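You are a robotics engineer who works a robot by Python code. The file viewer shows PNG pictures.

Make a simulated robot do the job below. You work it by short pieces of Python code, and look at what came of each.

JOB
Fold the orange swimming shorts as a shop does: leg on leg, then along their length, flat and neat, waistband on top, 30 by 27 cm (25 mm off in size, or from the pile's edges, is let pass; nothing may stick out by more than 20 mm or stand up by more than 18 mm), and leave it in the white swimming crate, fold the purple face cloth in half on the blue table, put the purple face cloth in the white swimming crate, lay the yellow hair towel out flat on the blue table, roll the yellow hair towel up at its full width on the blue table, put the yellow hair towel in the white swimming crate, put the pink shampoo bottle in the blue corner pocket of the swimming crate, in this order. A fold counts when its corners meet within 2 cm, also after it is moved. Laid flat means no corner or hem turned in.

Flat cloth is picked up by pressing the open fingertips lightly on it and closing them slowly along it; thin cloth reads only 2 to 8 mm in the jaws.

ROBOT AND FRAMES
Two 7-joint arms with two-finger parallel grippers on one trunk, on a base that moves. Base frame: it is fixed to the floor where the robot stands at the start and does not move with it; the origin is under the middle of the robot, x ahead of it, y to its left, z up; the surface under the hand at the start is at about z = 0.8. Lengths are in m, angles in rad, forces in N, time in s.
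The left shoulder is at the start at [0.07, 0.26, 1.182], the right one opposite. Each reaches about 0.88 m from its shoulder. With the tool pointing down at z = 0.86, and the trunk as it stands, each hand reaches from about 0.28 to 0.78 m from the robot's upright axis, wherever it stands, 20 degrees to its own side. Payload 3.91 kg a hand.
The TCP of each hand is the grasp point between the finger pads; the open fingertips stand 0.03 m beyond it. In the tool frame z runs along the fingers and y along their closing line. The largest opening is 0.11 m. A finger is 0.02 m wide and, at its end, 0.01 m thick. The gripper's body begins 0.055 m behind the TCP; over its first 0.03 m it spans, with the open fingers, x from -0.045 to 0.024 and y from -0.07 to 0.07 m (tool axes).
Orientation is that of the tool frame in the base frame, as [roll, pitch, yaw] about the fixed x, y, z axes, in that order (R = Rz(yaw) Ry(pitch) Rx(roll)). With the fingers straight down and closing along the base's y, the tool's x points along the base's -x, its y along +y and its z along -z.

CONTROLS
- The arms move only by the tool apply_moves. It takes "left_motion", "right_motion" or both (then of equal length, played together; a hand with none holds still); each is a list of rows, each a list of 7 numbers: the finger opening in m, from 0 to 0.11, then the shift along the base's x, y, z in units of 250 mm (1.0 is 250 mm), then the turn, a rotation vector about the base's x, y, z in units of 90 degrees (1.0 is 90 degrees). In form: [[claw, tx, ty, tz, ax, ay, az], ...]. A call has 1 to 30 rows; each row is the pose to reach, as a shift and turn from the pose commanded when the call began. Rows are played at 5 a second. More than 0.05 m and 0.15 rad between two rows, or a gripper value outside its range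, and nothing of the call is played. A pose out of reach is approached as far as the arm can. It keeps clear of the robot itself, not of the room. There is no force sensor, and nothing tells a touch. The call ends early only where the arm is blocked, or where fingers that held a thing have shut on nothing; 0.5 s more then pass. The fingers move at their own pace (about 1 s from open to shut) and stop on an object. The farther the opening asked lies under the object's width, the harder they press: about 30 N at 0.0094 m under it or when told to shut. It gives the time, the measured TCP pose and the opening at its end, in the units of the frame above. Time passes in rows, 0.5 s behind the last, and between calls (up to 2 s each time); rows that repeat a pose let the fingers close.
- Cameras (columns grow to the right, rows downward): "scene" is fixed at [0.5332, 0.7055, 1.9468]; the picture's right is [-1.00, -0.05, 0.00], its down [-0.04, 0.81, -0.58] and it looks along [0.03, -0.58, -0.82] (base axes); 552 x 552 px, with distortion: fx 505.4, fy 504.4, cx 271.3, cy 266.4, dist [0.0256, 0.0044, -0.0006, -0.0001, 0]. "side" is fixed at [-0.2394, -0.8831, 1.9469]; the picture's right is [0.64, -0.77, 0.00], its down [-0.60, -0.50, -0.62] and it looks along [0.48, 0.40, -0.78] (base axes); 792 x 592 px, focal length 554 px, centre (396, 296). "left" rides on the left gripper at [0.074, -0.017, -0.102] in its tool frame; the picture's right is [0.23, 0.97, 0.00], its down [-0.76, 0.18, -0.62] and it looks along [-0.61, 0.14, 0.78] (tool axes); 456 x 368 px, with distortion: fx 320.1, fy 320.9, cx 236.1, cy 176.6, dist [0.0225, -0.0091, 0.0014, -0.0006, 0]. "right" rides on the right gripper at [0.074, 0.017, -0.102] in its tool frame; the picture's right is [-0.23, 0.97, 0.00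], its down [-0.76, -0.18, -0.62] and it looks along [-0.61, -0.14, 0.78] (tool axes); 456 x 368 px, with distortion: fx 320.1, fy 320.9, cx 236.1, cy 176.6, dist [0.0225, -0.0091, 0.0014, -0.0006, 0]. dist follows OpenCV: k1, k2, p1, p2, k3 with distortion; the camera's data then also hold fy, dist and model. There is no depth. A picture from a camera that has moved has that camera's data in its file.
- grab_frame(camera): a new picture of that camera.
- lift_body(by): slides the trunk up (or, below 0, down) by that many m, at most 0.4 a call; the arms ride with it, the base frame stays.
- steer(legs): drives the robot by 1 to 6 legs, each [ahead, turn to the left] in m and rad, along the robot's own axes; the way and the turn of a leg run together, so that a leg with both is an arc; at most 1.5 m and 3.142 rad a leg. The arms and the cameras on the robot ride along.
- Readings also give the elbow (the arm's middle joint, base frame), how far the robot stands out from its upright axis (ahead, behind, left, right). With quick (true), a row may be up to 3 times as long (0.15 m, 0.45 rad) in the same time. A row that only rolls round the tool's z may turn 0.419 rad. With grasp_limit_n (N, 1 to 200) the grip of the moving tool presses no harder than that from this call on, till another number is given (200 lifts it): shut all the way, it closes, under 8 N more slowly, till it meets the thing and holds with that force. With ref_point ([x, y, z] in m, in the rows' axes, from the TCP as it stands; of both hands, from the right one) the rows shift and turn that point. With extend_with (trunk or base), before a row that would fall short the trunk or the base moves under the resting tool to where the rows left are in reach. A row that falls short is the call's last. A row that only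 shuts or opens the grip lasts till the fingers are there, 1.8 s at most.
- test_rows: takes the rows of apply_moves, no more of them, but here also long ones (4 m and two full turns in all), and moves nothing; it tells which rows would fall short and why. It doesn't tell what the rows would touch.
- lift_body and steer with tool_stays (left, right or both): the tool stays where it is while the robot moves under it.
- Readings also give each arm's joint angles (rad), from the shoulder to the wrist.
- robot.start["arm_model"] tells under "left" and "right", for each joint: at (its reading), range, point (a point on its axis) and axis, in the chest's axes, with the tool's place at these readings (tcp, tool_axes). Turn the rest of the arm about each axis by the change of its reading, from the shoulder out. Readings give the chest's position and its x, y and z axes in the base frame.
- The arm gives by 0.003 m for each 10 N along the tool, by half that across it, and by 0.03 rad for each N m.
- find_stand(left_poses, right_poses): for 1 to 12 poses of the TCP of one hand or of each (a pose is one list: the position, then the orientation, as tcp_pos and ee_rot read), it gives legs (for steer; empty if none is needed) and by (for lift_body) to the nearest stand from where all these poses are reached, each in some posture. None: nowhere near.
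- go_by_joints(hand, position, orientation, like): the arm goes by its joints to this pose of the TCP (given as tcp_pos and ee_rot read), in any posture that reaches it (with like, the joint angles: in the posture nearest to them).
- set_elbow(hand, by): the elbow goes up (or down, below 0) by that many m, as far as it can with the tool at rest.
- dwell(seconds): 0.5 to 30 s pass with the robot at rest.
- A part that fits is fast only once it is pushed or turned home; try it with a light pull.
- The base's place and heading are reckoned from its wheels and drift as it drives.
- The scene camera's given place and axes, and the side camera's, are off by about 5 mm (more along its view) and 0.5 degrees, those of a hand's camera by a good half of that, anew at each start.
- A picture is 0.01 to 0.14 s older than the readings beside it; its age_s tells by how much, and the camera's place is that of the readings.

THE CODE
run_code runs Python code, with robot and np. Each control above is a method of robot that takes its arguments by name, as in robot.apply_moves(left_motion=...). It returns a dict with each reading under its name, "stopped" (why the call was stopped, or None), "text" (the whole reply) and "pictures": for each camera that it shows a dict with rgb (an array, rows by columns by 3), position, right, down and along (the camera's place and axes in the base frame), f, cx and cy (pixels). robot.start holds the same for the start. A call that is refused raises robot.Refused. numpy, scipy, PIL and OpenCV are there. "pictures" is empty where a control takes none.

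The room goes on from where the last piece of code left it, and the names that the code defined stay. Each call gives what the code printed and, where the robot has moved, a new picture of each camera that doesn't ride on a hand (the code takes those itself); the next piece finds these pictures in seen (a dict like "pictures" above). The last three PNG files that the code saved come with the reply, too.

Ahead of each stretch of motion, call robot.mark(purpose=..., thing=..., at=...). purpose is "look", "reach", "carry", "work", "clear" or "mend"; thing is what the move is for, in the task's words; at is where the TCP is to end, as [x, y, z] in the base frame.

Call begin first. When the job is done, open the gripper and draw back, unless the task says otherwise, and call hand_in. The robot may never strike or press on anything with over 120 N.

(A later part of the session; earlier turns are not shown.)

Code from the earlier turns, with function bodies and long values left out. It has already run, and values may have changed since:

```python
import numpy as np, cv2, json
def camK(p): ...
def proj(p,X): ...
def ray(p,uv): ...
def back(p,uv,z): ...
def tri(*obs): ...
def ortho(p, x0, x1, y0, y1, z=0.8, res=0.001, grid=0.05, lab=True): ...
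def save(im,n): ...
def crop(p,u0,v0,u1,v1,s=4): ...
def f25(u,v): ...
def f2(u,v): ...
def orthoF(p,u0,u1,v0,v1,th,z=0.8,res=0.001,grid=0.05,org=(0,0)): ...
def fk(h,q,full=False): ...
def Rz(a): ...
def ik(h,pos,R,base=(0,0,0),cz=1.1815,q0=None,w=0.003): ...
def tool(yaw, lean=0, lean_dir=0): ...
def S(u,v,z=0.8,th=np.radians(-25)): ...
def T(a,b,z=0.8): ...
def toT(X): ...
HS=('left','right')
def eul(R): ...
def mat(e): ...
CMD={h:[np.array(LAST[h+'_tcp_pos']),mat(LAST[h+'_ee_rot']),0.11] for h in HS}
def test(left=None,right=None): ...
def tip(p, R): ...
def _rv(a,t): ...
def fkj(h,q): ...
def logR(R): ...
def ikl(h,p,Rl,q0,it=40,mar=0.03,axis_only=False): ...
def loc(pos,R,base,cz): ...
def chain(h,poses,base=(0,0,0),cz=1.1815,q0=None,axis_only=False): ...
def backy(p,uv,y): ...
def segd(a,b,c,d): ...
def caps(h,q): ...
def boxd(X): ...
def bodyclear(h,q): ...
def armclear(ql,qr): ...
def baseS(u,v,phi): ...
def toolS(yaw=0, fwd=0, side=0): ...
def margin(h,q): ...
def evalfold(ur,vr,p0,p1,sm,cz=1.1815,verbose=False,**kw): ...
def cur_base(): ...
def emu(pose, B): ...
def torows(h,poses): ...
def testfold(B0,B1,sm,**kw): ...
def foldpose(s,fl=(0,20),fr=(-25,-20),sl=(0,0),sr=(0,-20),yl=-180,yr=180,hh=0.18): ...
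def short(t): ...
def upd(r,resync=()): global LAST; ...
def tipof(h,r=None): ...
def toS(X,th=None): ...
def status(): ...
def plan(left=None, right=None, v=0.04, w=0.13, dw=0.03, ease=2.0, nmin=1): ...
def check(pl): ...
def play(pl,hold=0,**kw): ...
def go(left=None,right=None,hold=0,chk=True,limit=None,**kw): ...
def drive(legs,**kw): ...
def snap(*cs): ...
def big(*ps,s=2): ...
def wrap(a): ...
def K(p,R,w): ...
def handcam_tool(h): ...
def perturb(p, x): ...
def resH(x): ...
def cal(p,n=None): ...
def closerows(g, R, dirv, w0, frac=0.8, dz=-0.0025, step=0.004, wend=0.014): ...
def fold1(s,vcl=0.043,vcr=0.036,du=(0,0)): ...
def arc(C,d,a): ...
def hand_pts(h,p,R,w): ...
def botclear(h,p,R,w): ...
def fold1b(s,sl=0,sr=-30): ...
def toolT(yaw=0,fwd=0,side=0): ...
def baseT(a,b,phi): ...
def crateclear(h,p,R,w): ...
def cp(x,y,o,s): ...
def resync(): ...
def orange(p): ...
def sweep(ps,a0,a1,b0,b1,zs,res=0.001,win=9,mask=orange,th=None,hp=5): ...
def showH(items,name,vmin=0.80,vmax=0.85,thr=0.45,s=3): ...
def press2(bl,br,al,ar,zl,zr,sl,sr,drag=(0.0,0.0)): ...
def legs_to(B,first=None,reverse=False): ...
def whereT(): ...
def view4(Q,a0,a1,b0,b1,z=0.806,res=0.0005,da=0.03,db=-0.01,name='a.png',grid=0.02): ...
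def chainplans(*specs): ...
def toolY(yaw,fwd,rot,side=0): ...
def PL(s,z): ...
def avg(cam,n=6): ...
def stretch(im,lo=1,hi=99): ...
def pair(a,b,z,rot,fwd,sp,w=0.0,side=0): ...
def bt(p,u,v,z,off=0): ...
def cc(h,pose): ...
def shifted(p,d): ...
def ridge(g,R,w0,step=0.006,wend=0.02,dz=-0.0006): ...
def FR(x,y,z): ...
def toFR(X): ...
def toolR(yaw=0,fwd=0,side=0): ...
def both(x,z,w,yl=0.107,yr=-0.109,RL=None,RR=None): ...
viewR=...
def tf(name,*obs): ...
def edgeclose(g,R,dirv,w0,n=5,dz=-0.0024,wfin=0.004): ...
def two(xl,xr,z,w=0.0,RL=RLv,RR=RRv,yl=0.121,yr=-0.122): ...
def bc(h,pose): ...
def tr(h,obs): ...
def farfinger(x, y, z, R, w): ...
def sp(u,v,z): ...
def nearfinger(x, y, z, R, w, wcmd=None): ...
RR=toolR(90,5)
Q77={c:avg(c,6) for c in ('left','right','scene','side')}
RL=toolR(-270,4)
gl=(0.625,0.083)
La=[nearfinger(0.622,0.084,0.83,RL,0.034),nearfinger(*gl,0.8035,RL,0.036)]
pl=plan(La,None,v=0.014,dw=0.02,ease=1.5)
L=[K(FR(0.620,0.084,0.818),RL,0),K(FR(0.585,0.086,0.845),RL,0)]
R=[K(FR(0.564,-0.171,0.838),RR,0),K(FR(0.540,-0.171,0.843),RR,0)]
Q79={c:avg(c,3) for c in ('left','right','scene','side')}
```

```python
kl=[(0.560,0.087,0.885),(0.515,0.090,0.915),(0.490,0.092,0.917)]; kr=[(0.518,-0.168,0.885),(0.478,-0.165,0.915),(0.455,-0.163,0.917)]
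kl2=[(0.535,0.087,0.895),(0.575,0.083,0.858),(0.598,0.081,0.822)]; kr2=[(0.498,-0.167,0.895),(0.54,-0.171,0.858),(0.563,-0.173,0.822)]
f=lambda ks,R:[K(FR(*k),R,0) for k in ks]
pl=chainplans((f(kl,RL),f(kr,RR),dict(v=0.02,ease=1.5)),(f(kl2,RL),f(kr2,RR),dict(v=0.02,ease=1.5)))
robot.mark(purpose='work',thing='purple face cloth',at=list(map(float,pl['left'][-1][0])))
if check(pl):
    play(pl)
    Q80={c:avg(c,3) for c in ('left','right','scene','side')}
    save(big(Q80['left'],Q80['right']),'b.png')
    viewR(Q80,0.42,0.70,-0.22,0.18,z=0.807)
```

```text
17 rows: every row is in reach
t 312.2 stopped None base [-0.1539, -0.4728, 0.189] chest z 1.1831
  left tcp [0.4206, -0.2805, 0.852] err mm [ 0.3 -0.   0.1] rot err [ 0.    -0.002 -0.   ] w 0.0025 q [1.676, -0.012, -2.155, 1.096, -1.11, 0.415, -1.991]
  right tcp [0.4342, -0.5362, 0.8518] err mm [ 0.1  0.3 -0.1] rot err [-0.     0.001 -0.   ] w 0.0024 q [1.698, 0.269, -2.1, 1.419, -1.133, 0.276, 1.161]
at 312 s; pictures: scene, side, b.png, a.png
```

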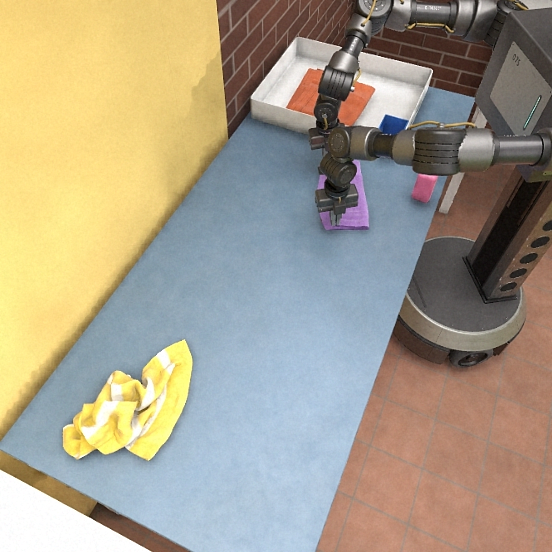

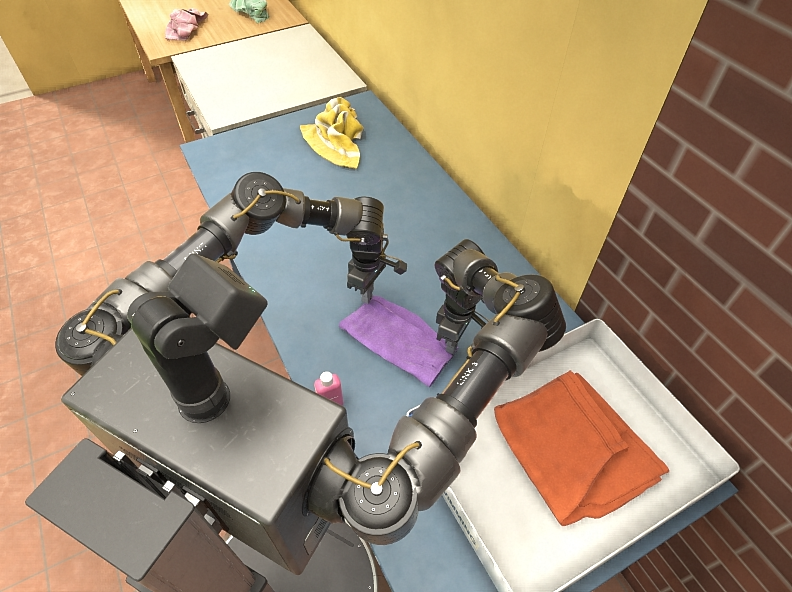

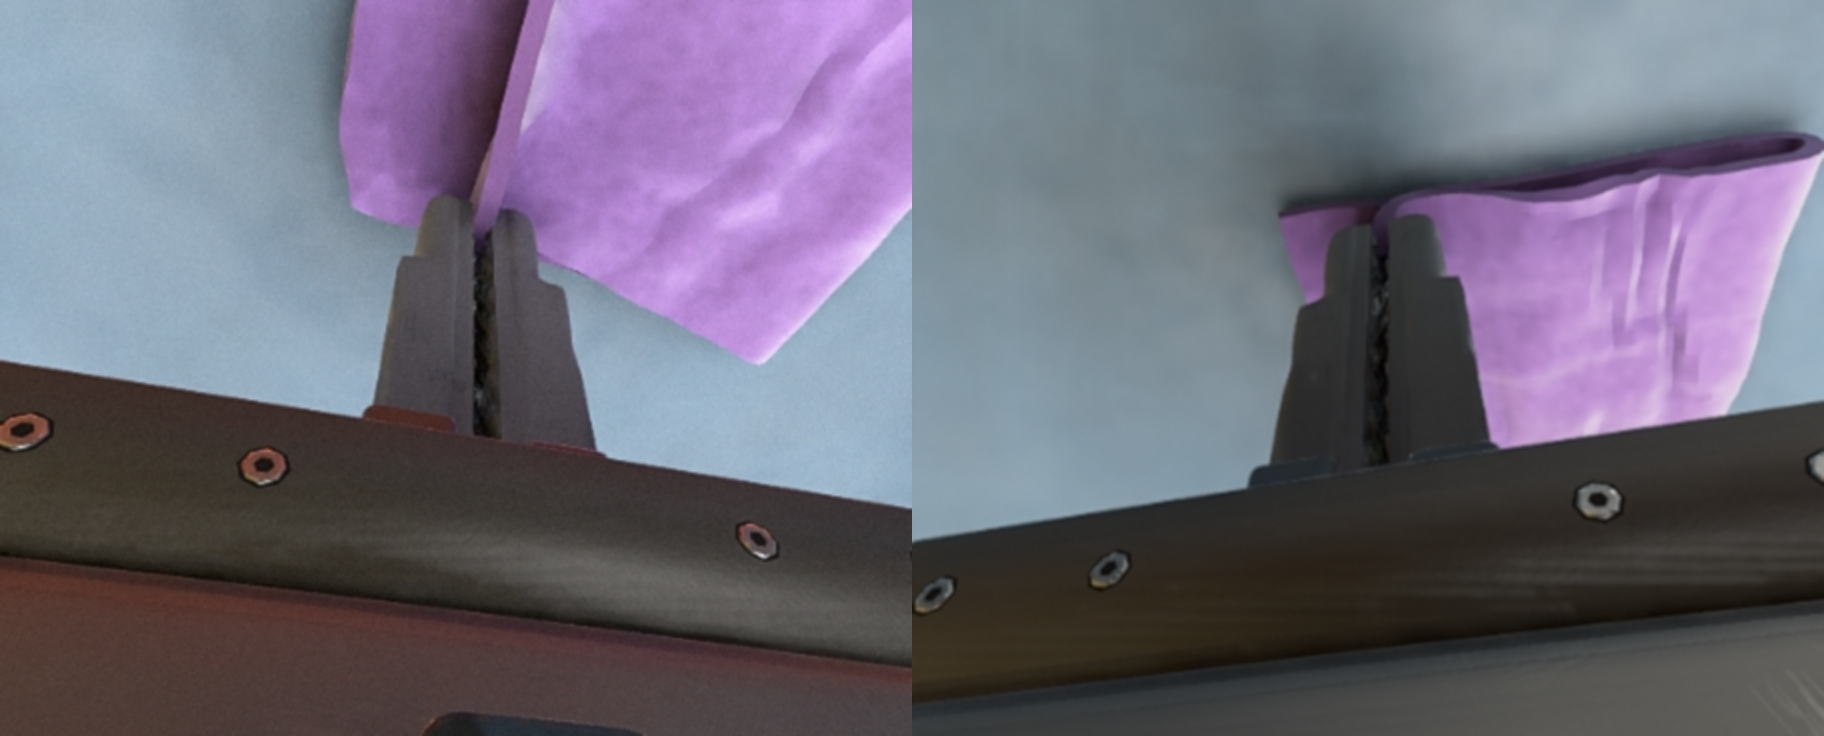

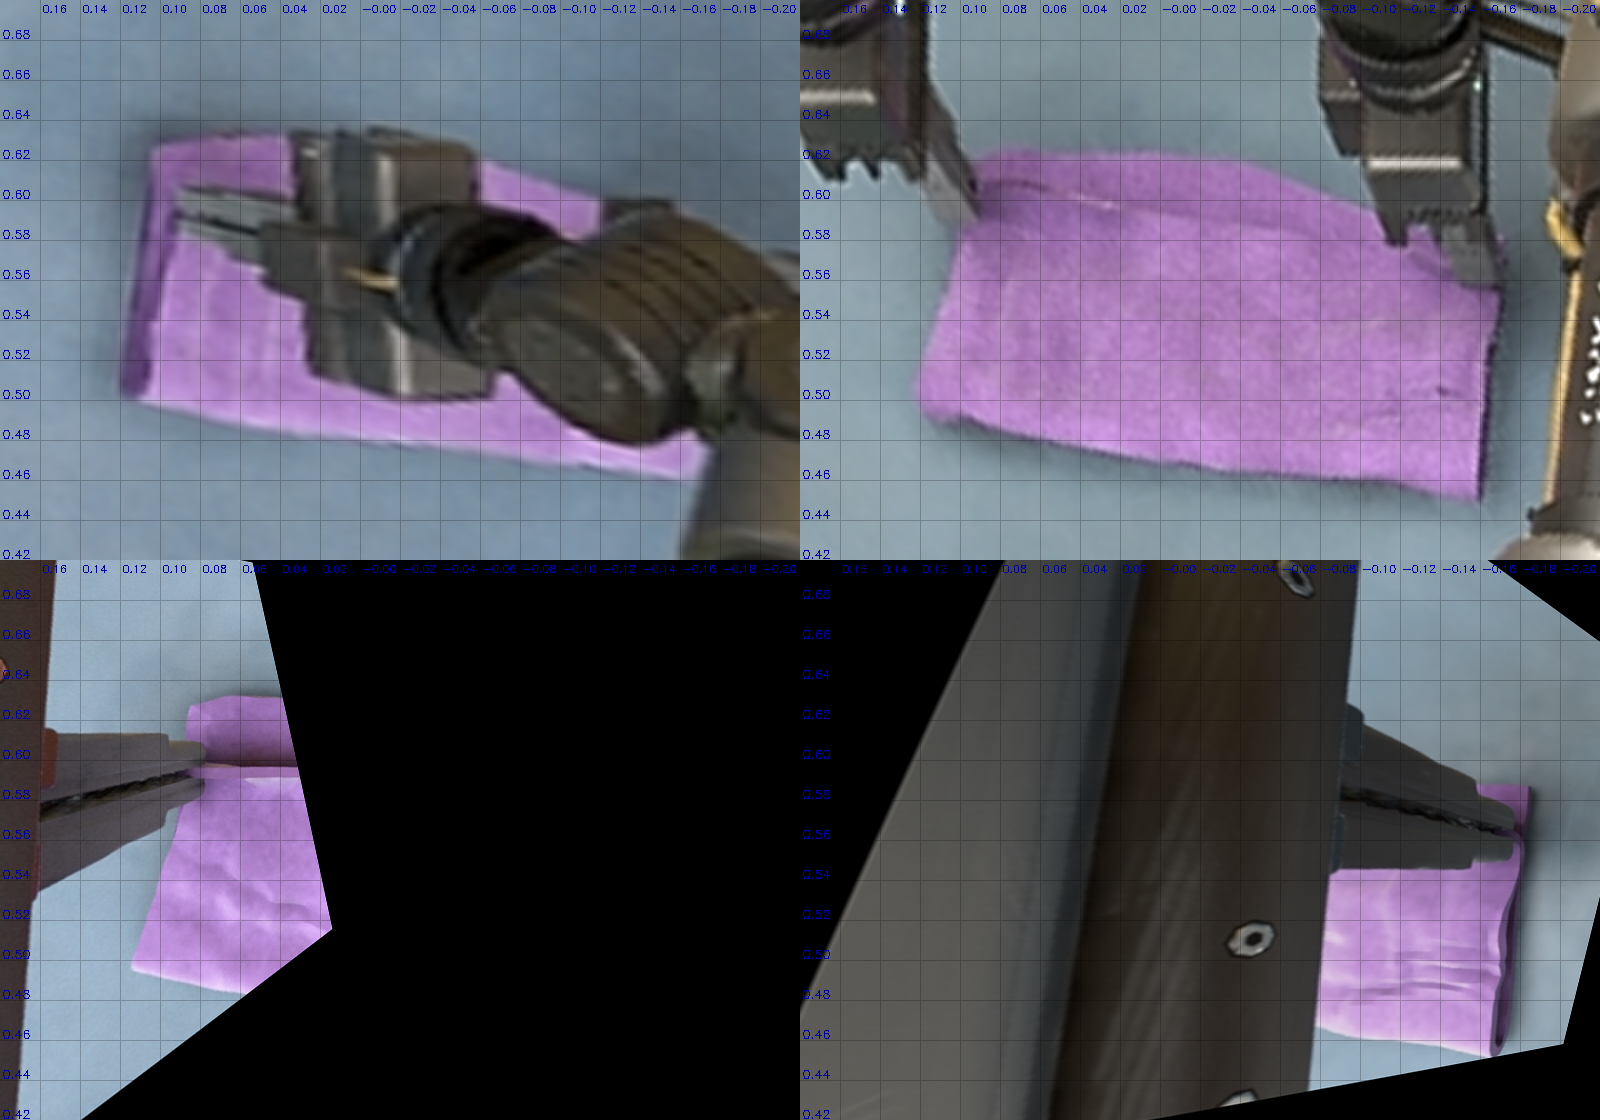

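```python
L1=[nearfinger(0.5995,0.081,0.819,RL,0.003,0.0)]; R1=[nearfinger(0.566,-0.173,0.819,RR,0.003,0.0)]
L2=[nearfinger(0.600,0.081,0.819,RL,0.04)]; R2=[nearfinger(0.567,-0.173,0.819,RR,0.04)]
L3=[nearfinger(0.602,0.079,0.852,RL,0.05)]; R3=[nearfinger(0.566,-0.170,0.852,RR,0.05)]
pl=chainplans((L1,R1,dict(v=0.01,ease=0.5)),(L2,R2,dict(v=0.01,dw=0.015,ease=0.5)),(L3,R3,dict(v=0.015,ease=1.5)))
robot.mark(purpose='clear',thing='purple face cloth',at=list(map(float,pl['left'][-1][0])))
if check(pl):
    play(pl)
    Q81={c:avg(c,5) for c in ('left','right','scene','side')}
    save(big(Q81['left'],Q81['right']),'b.png')
    viewR(Q81,0.42,0.70,-0.22,0.18,z=0.807)
    save(crop(Q81['scene'],310,205,375,240,16),'c.png')
```

```text
10 rows: every row is in reach
t 314.7 stopped None base [-0.1539, -0.4728, 0.189] chest z 1.1831
  left tcp [0.4495, -0.2764, 0.8799] err mm [ 0.4  0.6 -0.3] rot err [-0.003  0.003  0.001] w 0.0492 q [1.707, -0.091, -2.229, 0.902, -1.134, 0.572, -2.091]
  right tcp [0.4607, -0.5274, 0.8795] err mm [-0.3  0.9 -0.2] rot err [-0.001  0.003 -0.   ] w 0.0488 q [1.735, 0.218, -2.105, 1.285, -1.176, 0.37, 1.077]
at 315 s; pictures: scene, side, b.png, a.png, c.png
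```

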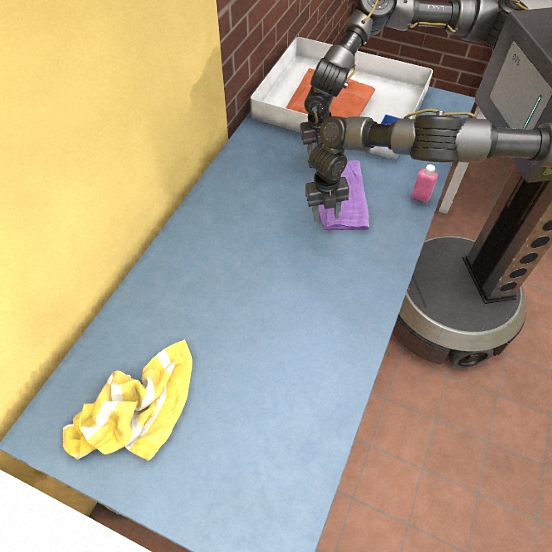

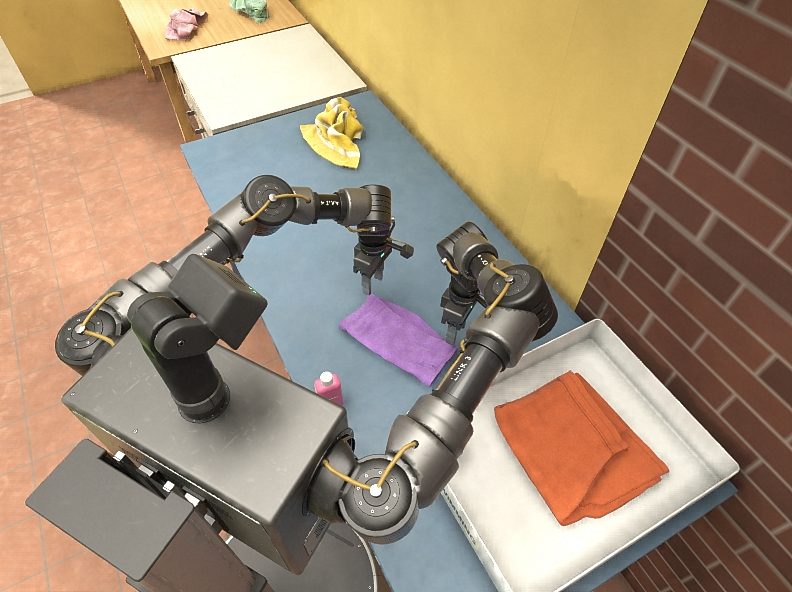

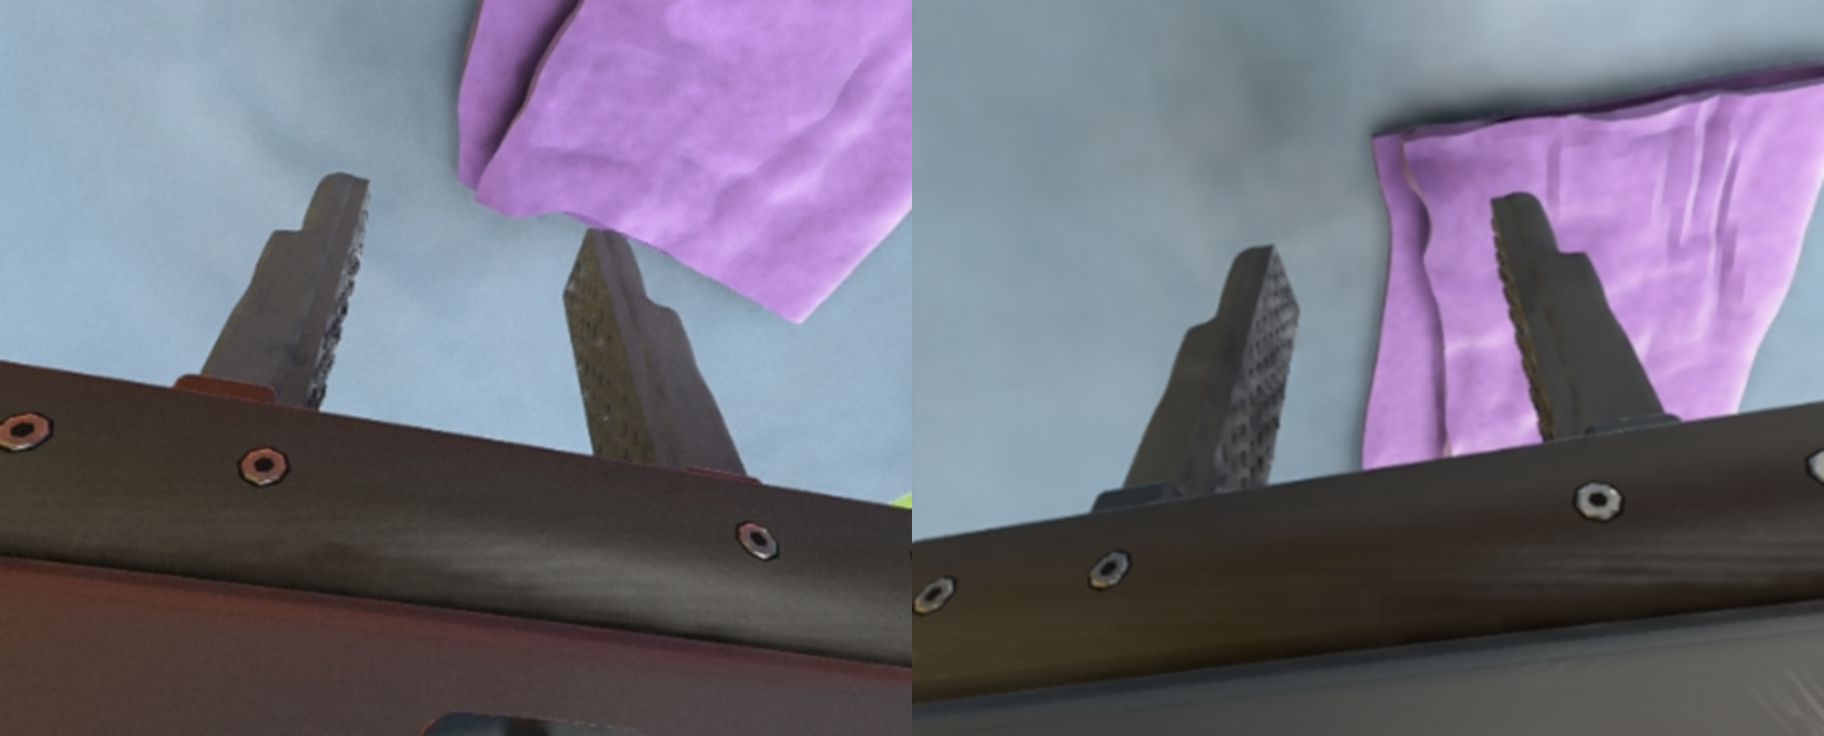

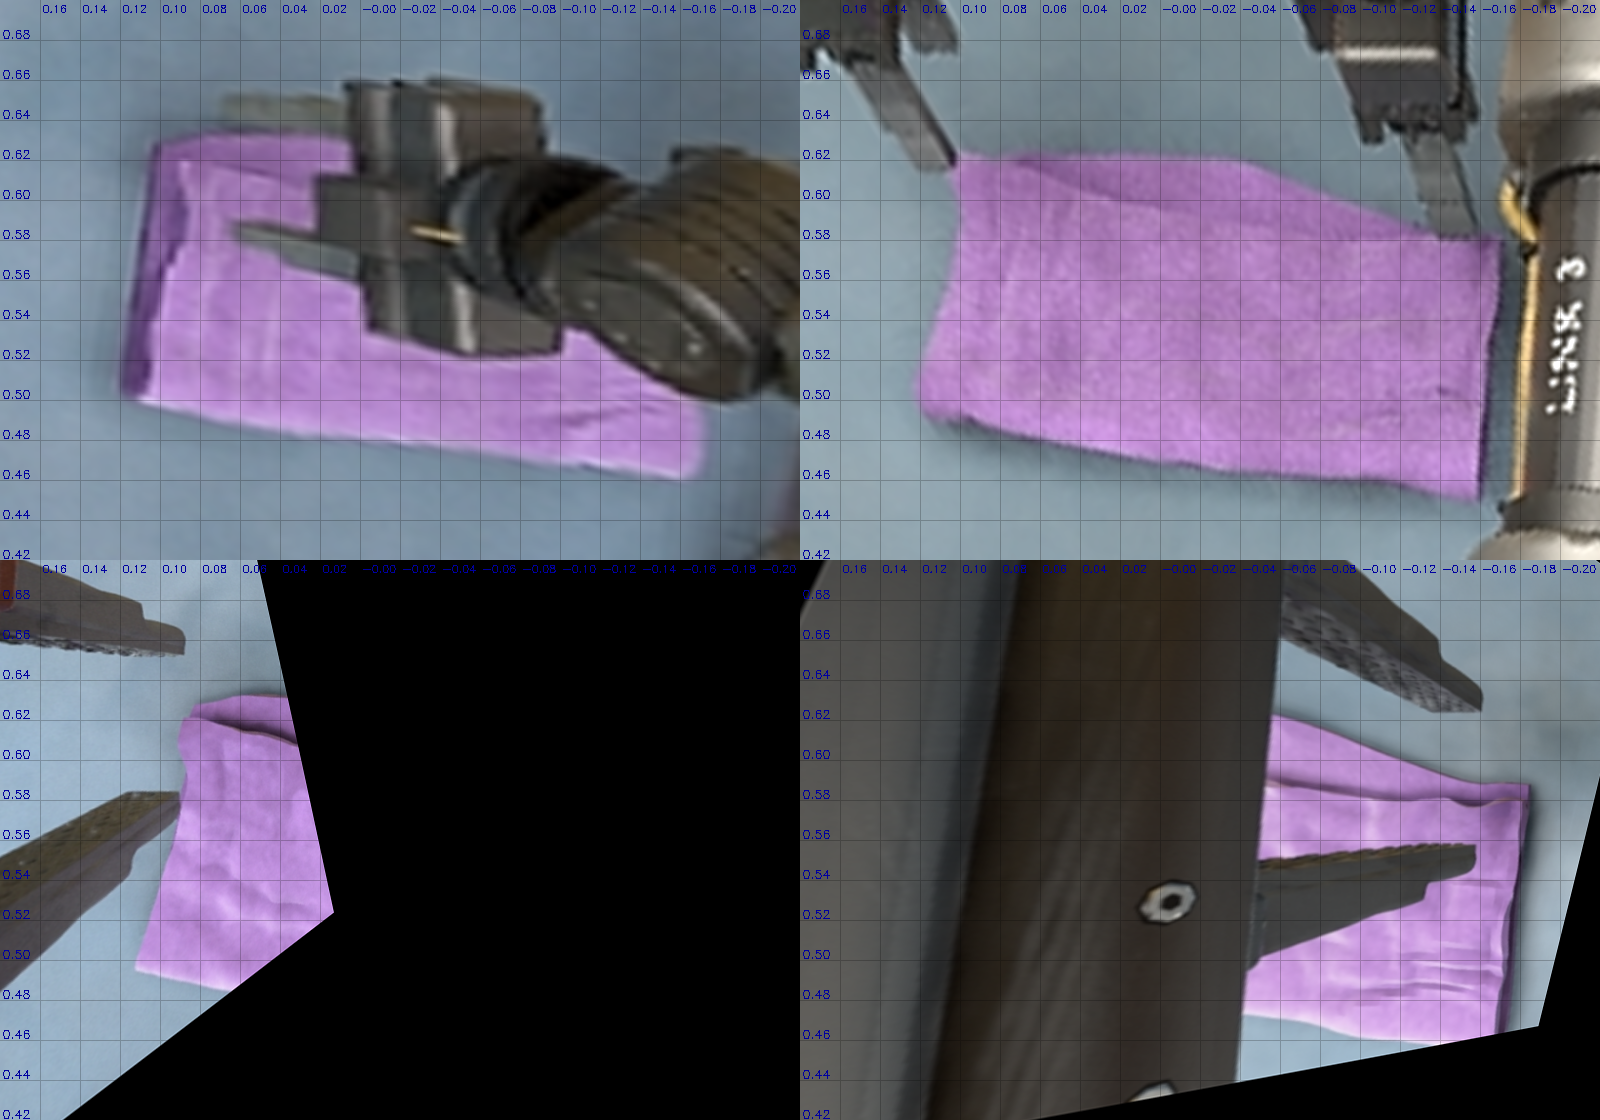

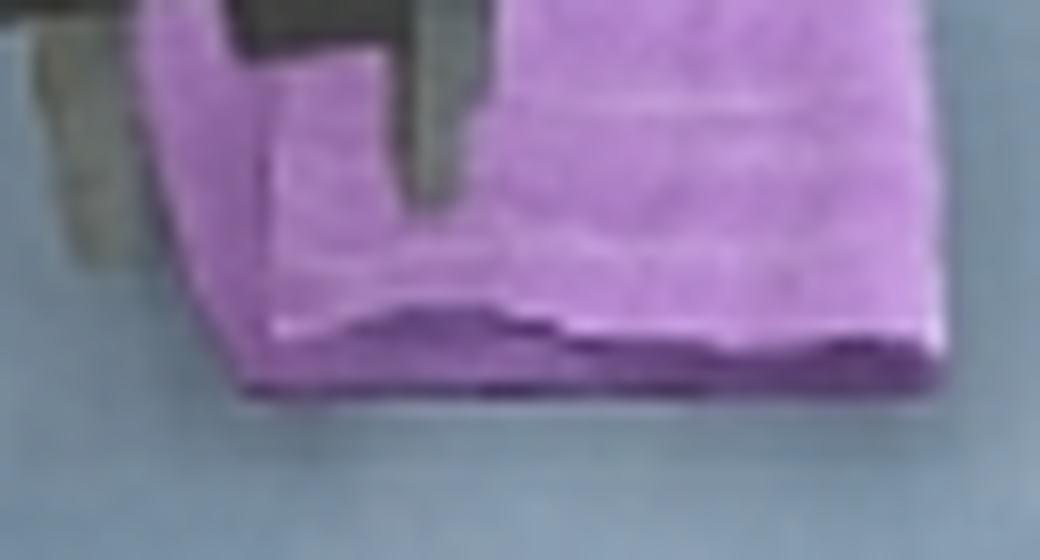

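```python
r=robot.dwell(seconds=1.0); upd(r)
Z8=Rz(np.radians(-8)); RL=Z8@toolR(-270,4.2); RR=Z8@toolR(90,4.2)
gl=(0.595,0.077); gr=(0.556,-0.168)
La=[nearfinger(*gl,0.825,RL,0.05),nearfinger(*gl,0.8042,RL,0.05)]
Ra=[nearfinger(*gr,0.825,RR,0.05),nearfinger(*gr,0.8042,RR,0.05)]
pl=plan(La,Ra,v=0.014,w=0.07,ease=1.5)
for (wl,c,z) in [(0.043,None,0.8038),(0.036,None,0.8035),(0.029,None,0.8032),(0.022,None,0.803),(0.015,None,0.803),(0.010,0.0,0.8036),(0.006,0.0,0.8046)]:
    pl['left'].append(nearfinger(*gl,z,RL,wl,c)); pl['right'].append(nearfinger(*gr,z,RR,wl,c))
robot.mark(purpose='reach',thing='purple face cloth',at=list(map(float,pl['left'][-1][0])))
if check(pl):
    play(pl)
    Q82={c:avg(c,3) for c in ('left','right','scene','side')}
    save(big(Q82['left'],Q82['right']),'b.png')
    save(crop(Q82['scene'],310,205,375,240,16),'c.png')
```

```text
13 rows: every row is in reach
t 318.8 stopped None base [-0.1538, -0.4728, 0.189] chest z 1.183
  left tcp [0.4213, -0.2855, 0.8358] err mm [ 0.1 -0.4  1.5] rot err [-0.002 -0.004 -0.006] w 0.0078 q [1.648, -0.044, -2.182, 1.052, -1.094, 0.419, -2.136]
  right tcp [0.4289, -0.532, 0.8362] err mm [-0.   1.1  1.9] rot err [ 0.005 -0.003 -0.004] w 0.0076 q [1.658, 0.281, -2.075, 1.436, -1.119, 0.215, 1.314]
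at 319 s; pictures: scene, side, b.png, c.png
```

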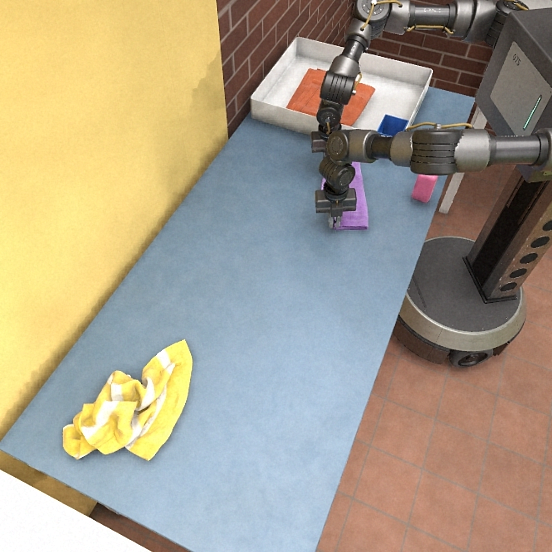

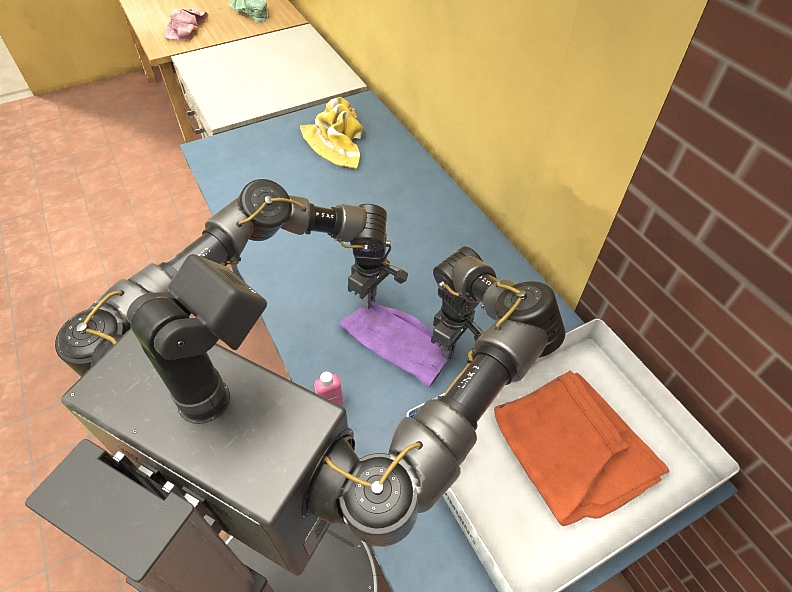

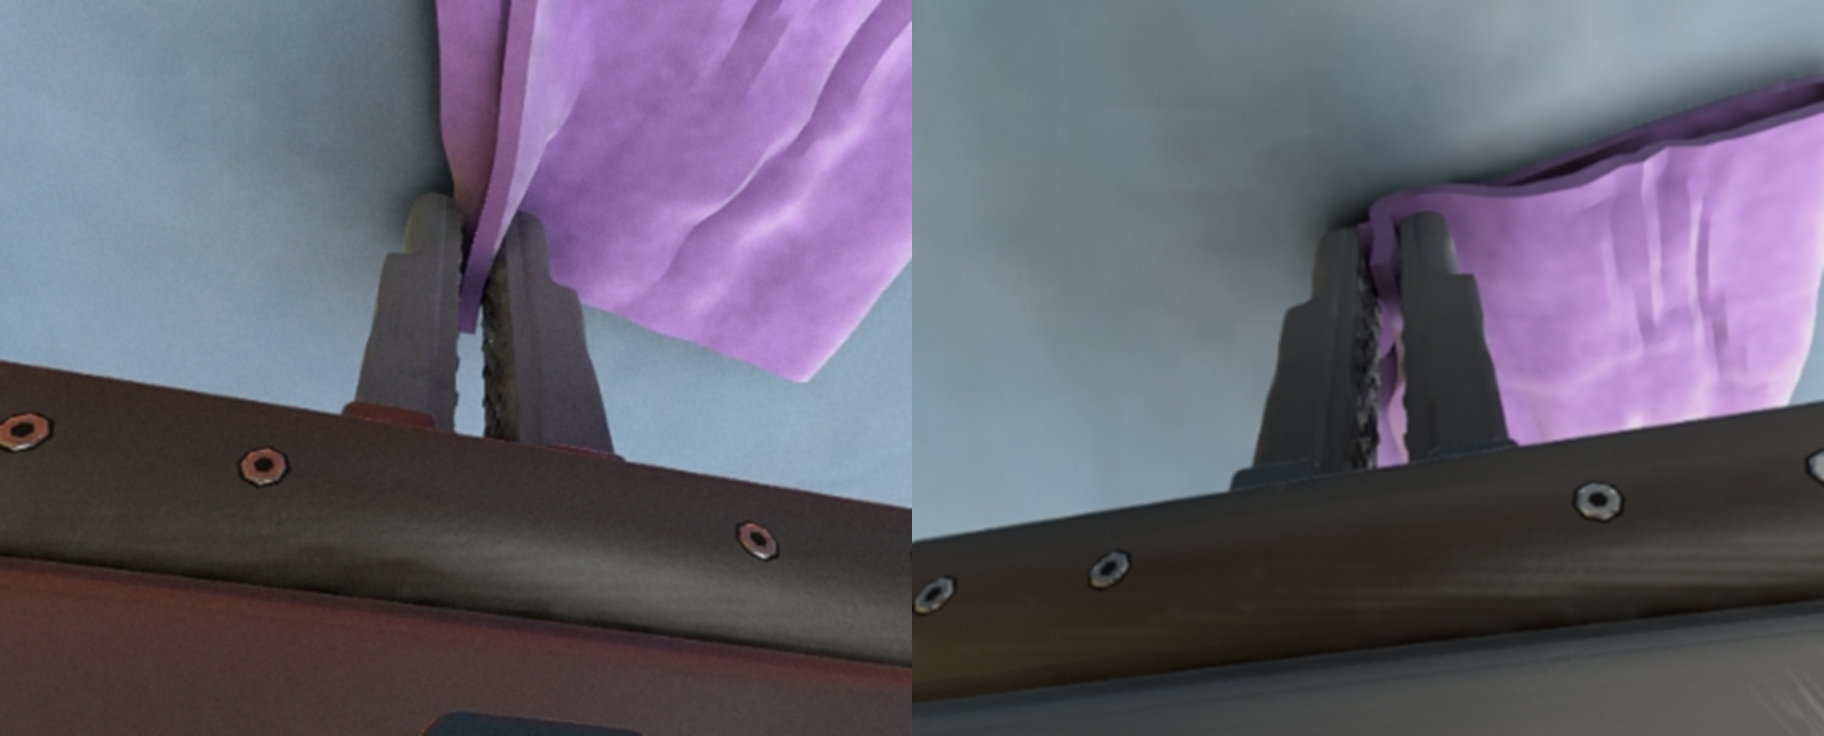

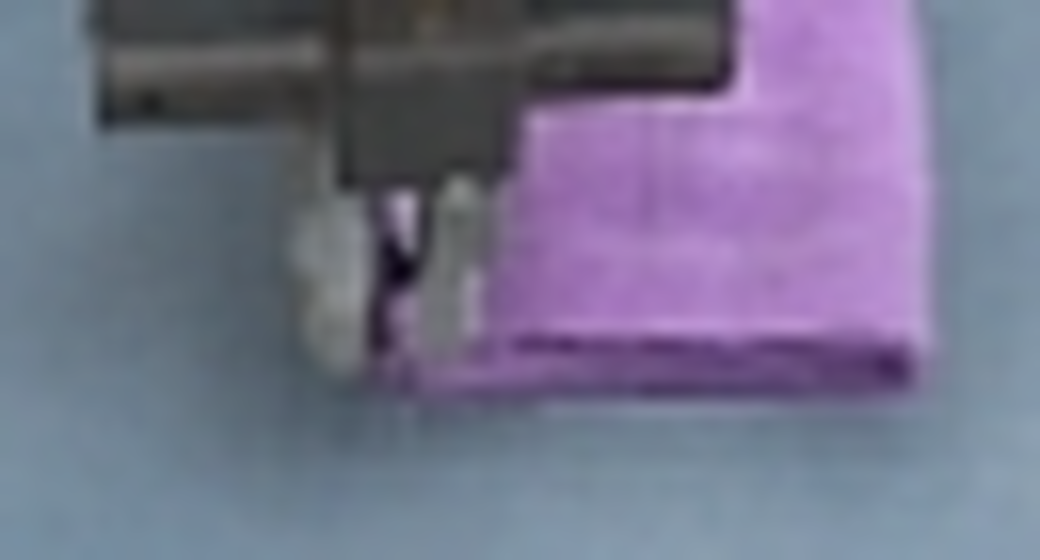

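```python
Q82={c:avg(c,10) for c in ('left','right','scene','side')}
g=lambda im:(255*(im/255.)**0.6).astype(np.uint8)
save(np.hstack([g(crop(Q82['left'],190,50,290,190,8)),g(crop(Q82['right'],190,50,290,190,8))]),'b.png')
viewR(Q82,0.42,0.70,-0.22,0.18,z=0.807)
```

```text
at 319 s; pictures: b.png, a.png
```

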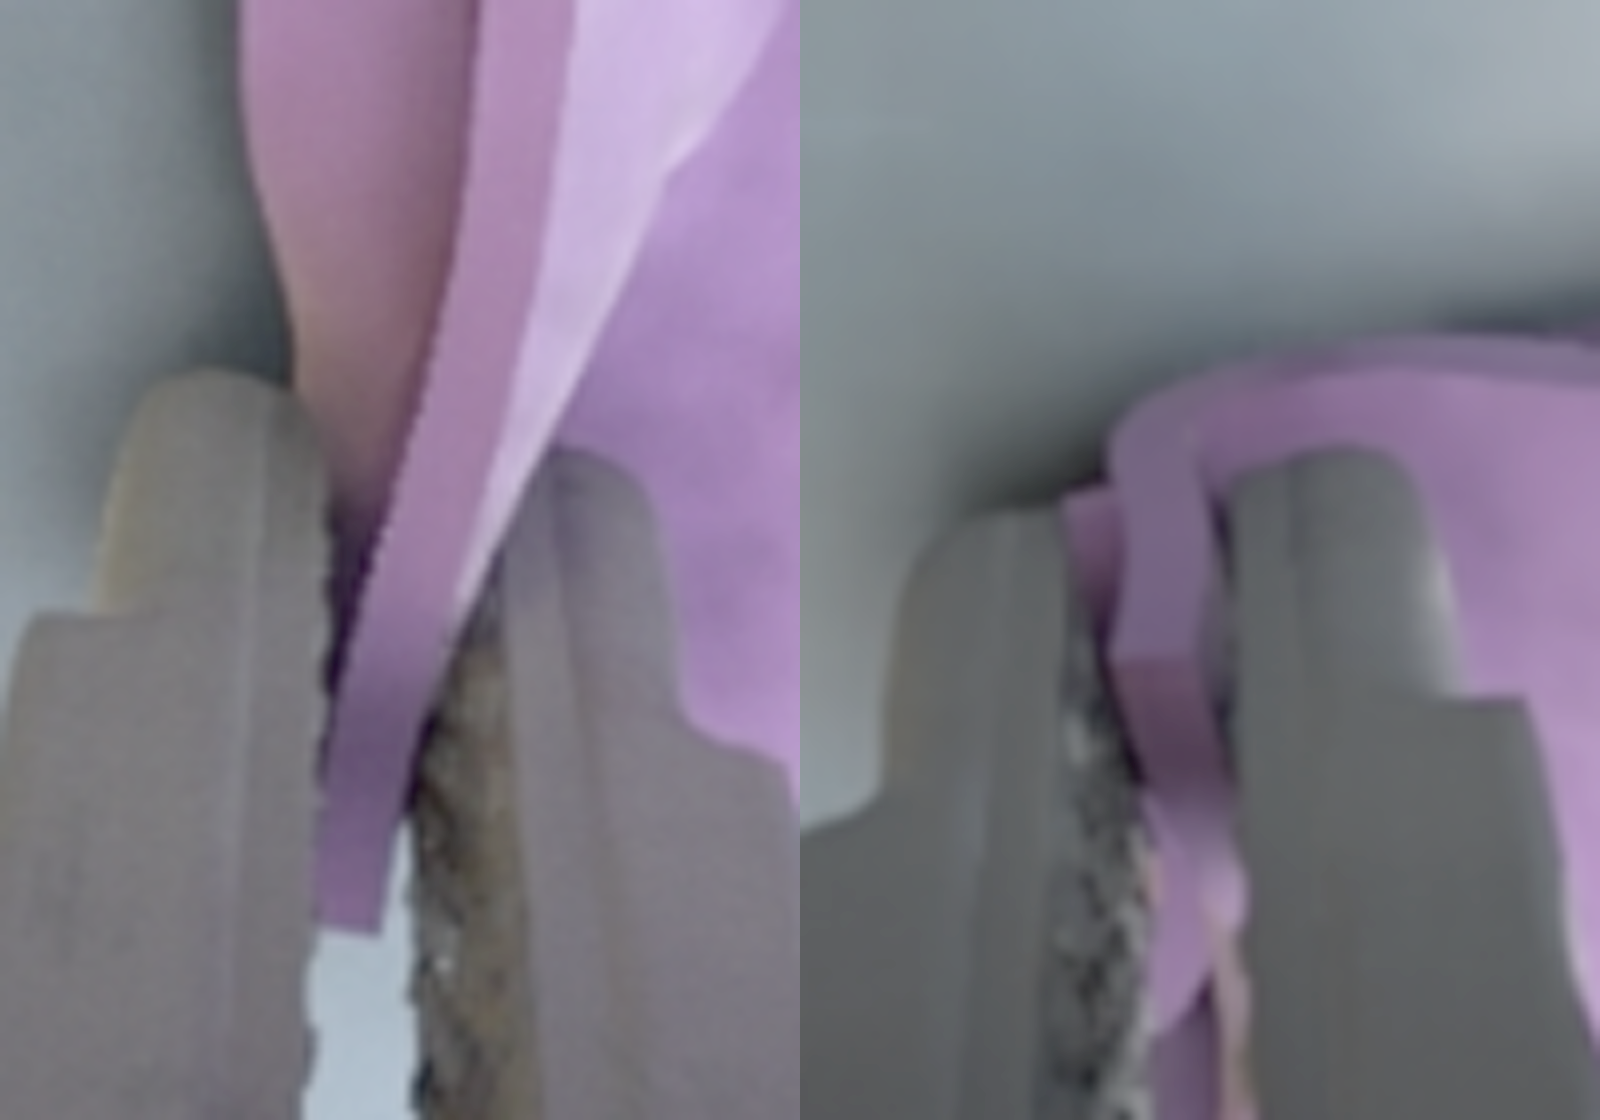

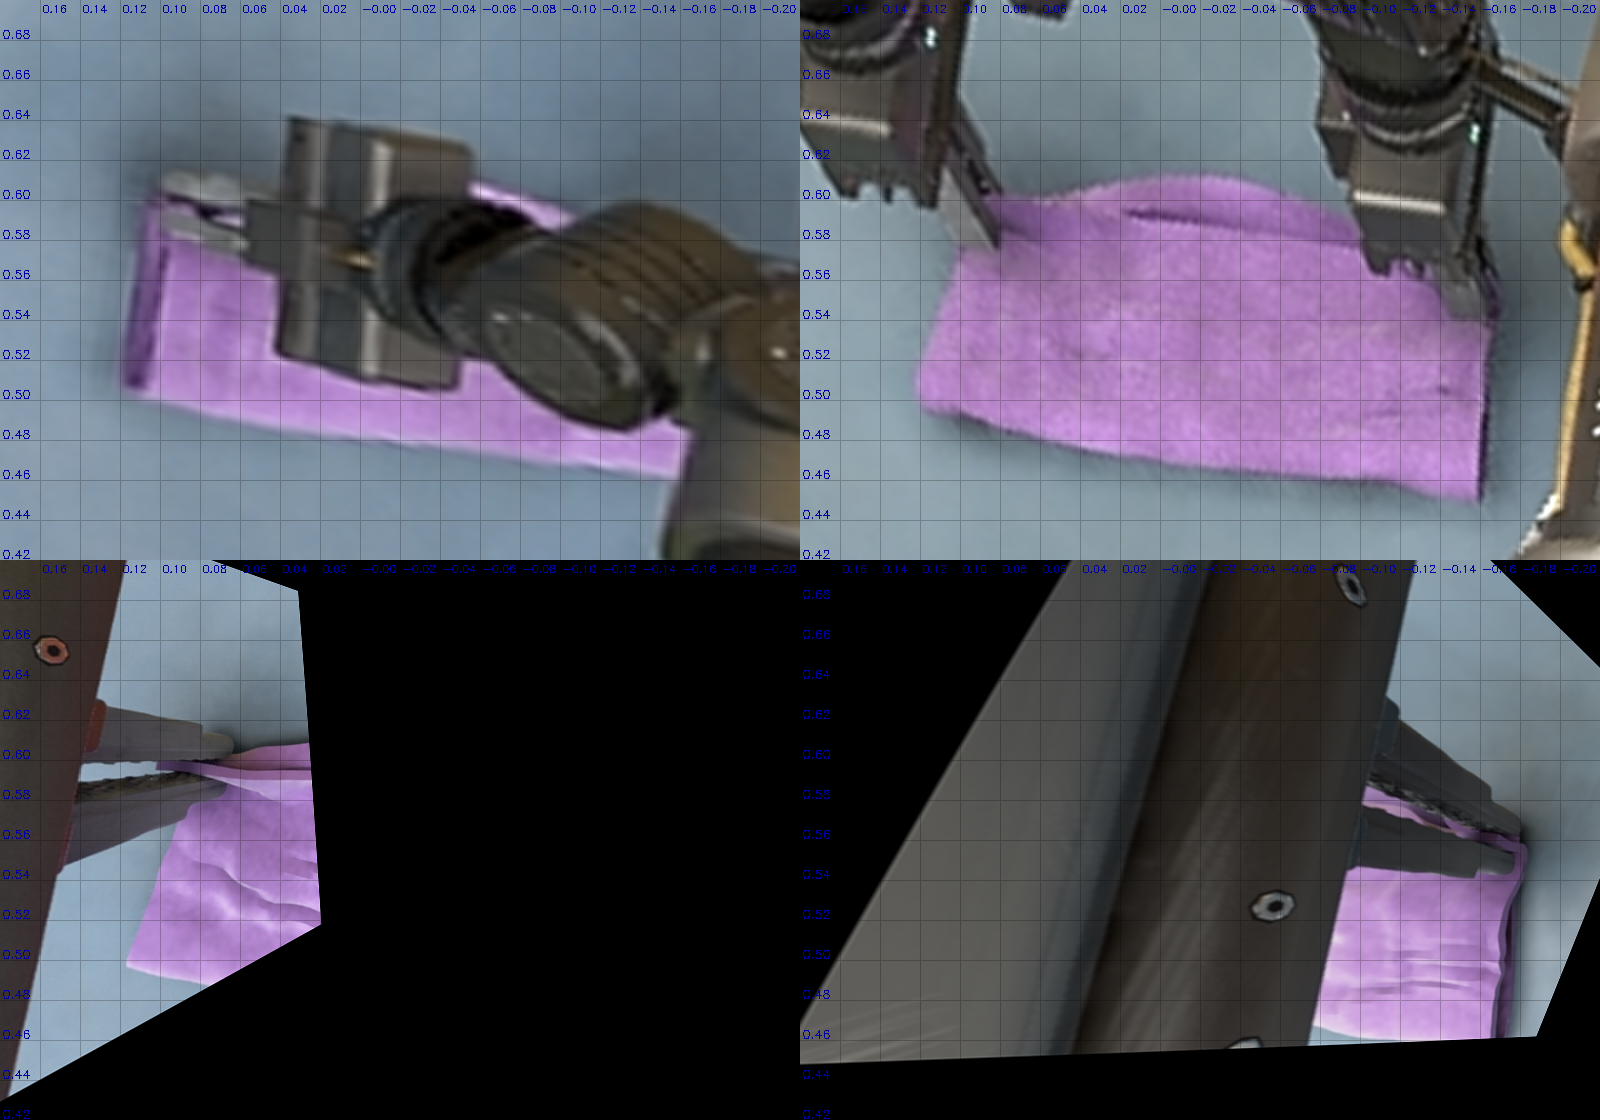

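```python
RL=Z8@toolR(-270,5.3); RR=Z8@toolR(90,5.3)
pl={'left':[],'right':[]}
for (wl,z,f) in [(0.018,0.8042,4.4),(0.03,0.804,4.7),(0.04,0.804,5.0),(0.05,0.804,5.3)]:
    pl['left'].append(nearfinger(*gl,z,Z8@toolR(-270,f),wl)); pl['right'].append(nearfinger(*gr,z,Z8@toolR(90,f),wl))
robot.mark(purpose='mend',thing='purple face cloth',at=list(map(float,pl['left'][-1][0])))
if check(pl):
    play(pl)
    Q83={c:avg(c,3) for c in ('left','right','scene','side')}
    save(big(Q83['left'],Q83['right']),'b.png')
    save(crop(Q83['scene'],310,205,375,240,16),'c.png')
    viewR(Q83,0.42,0.70,-0.22,0.18,z=0.807)
```

```text
4 rows: every row is in reach
t 320.0 stopped None base [-0.1539, -0.4729, 0.189] chest z 1.1831
  left tcp [0.4424, -0.2841, 0.8334] err mm [-1.4 -0.1  1.8] rot err [-0.002 -0.    -0.006] w 0.0504 q [1.616, -0.136, -2.279, 0.827, -1.096, 0.572, -2.238]
  right tcp [0.4494, -0.5312, 0.8336] err mm [-2.1  0.8  2. ] rot err [-0.     0.    -0.006] w 0.0499 q [1.646, 0.237, -2.1, 1.293, -1.127, 0.293, 1.227]
at 320 s; pictures: scene, side, b.png, c.png, a.png
```

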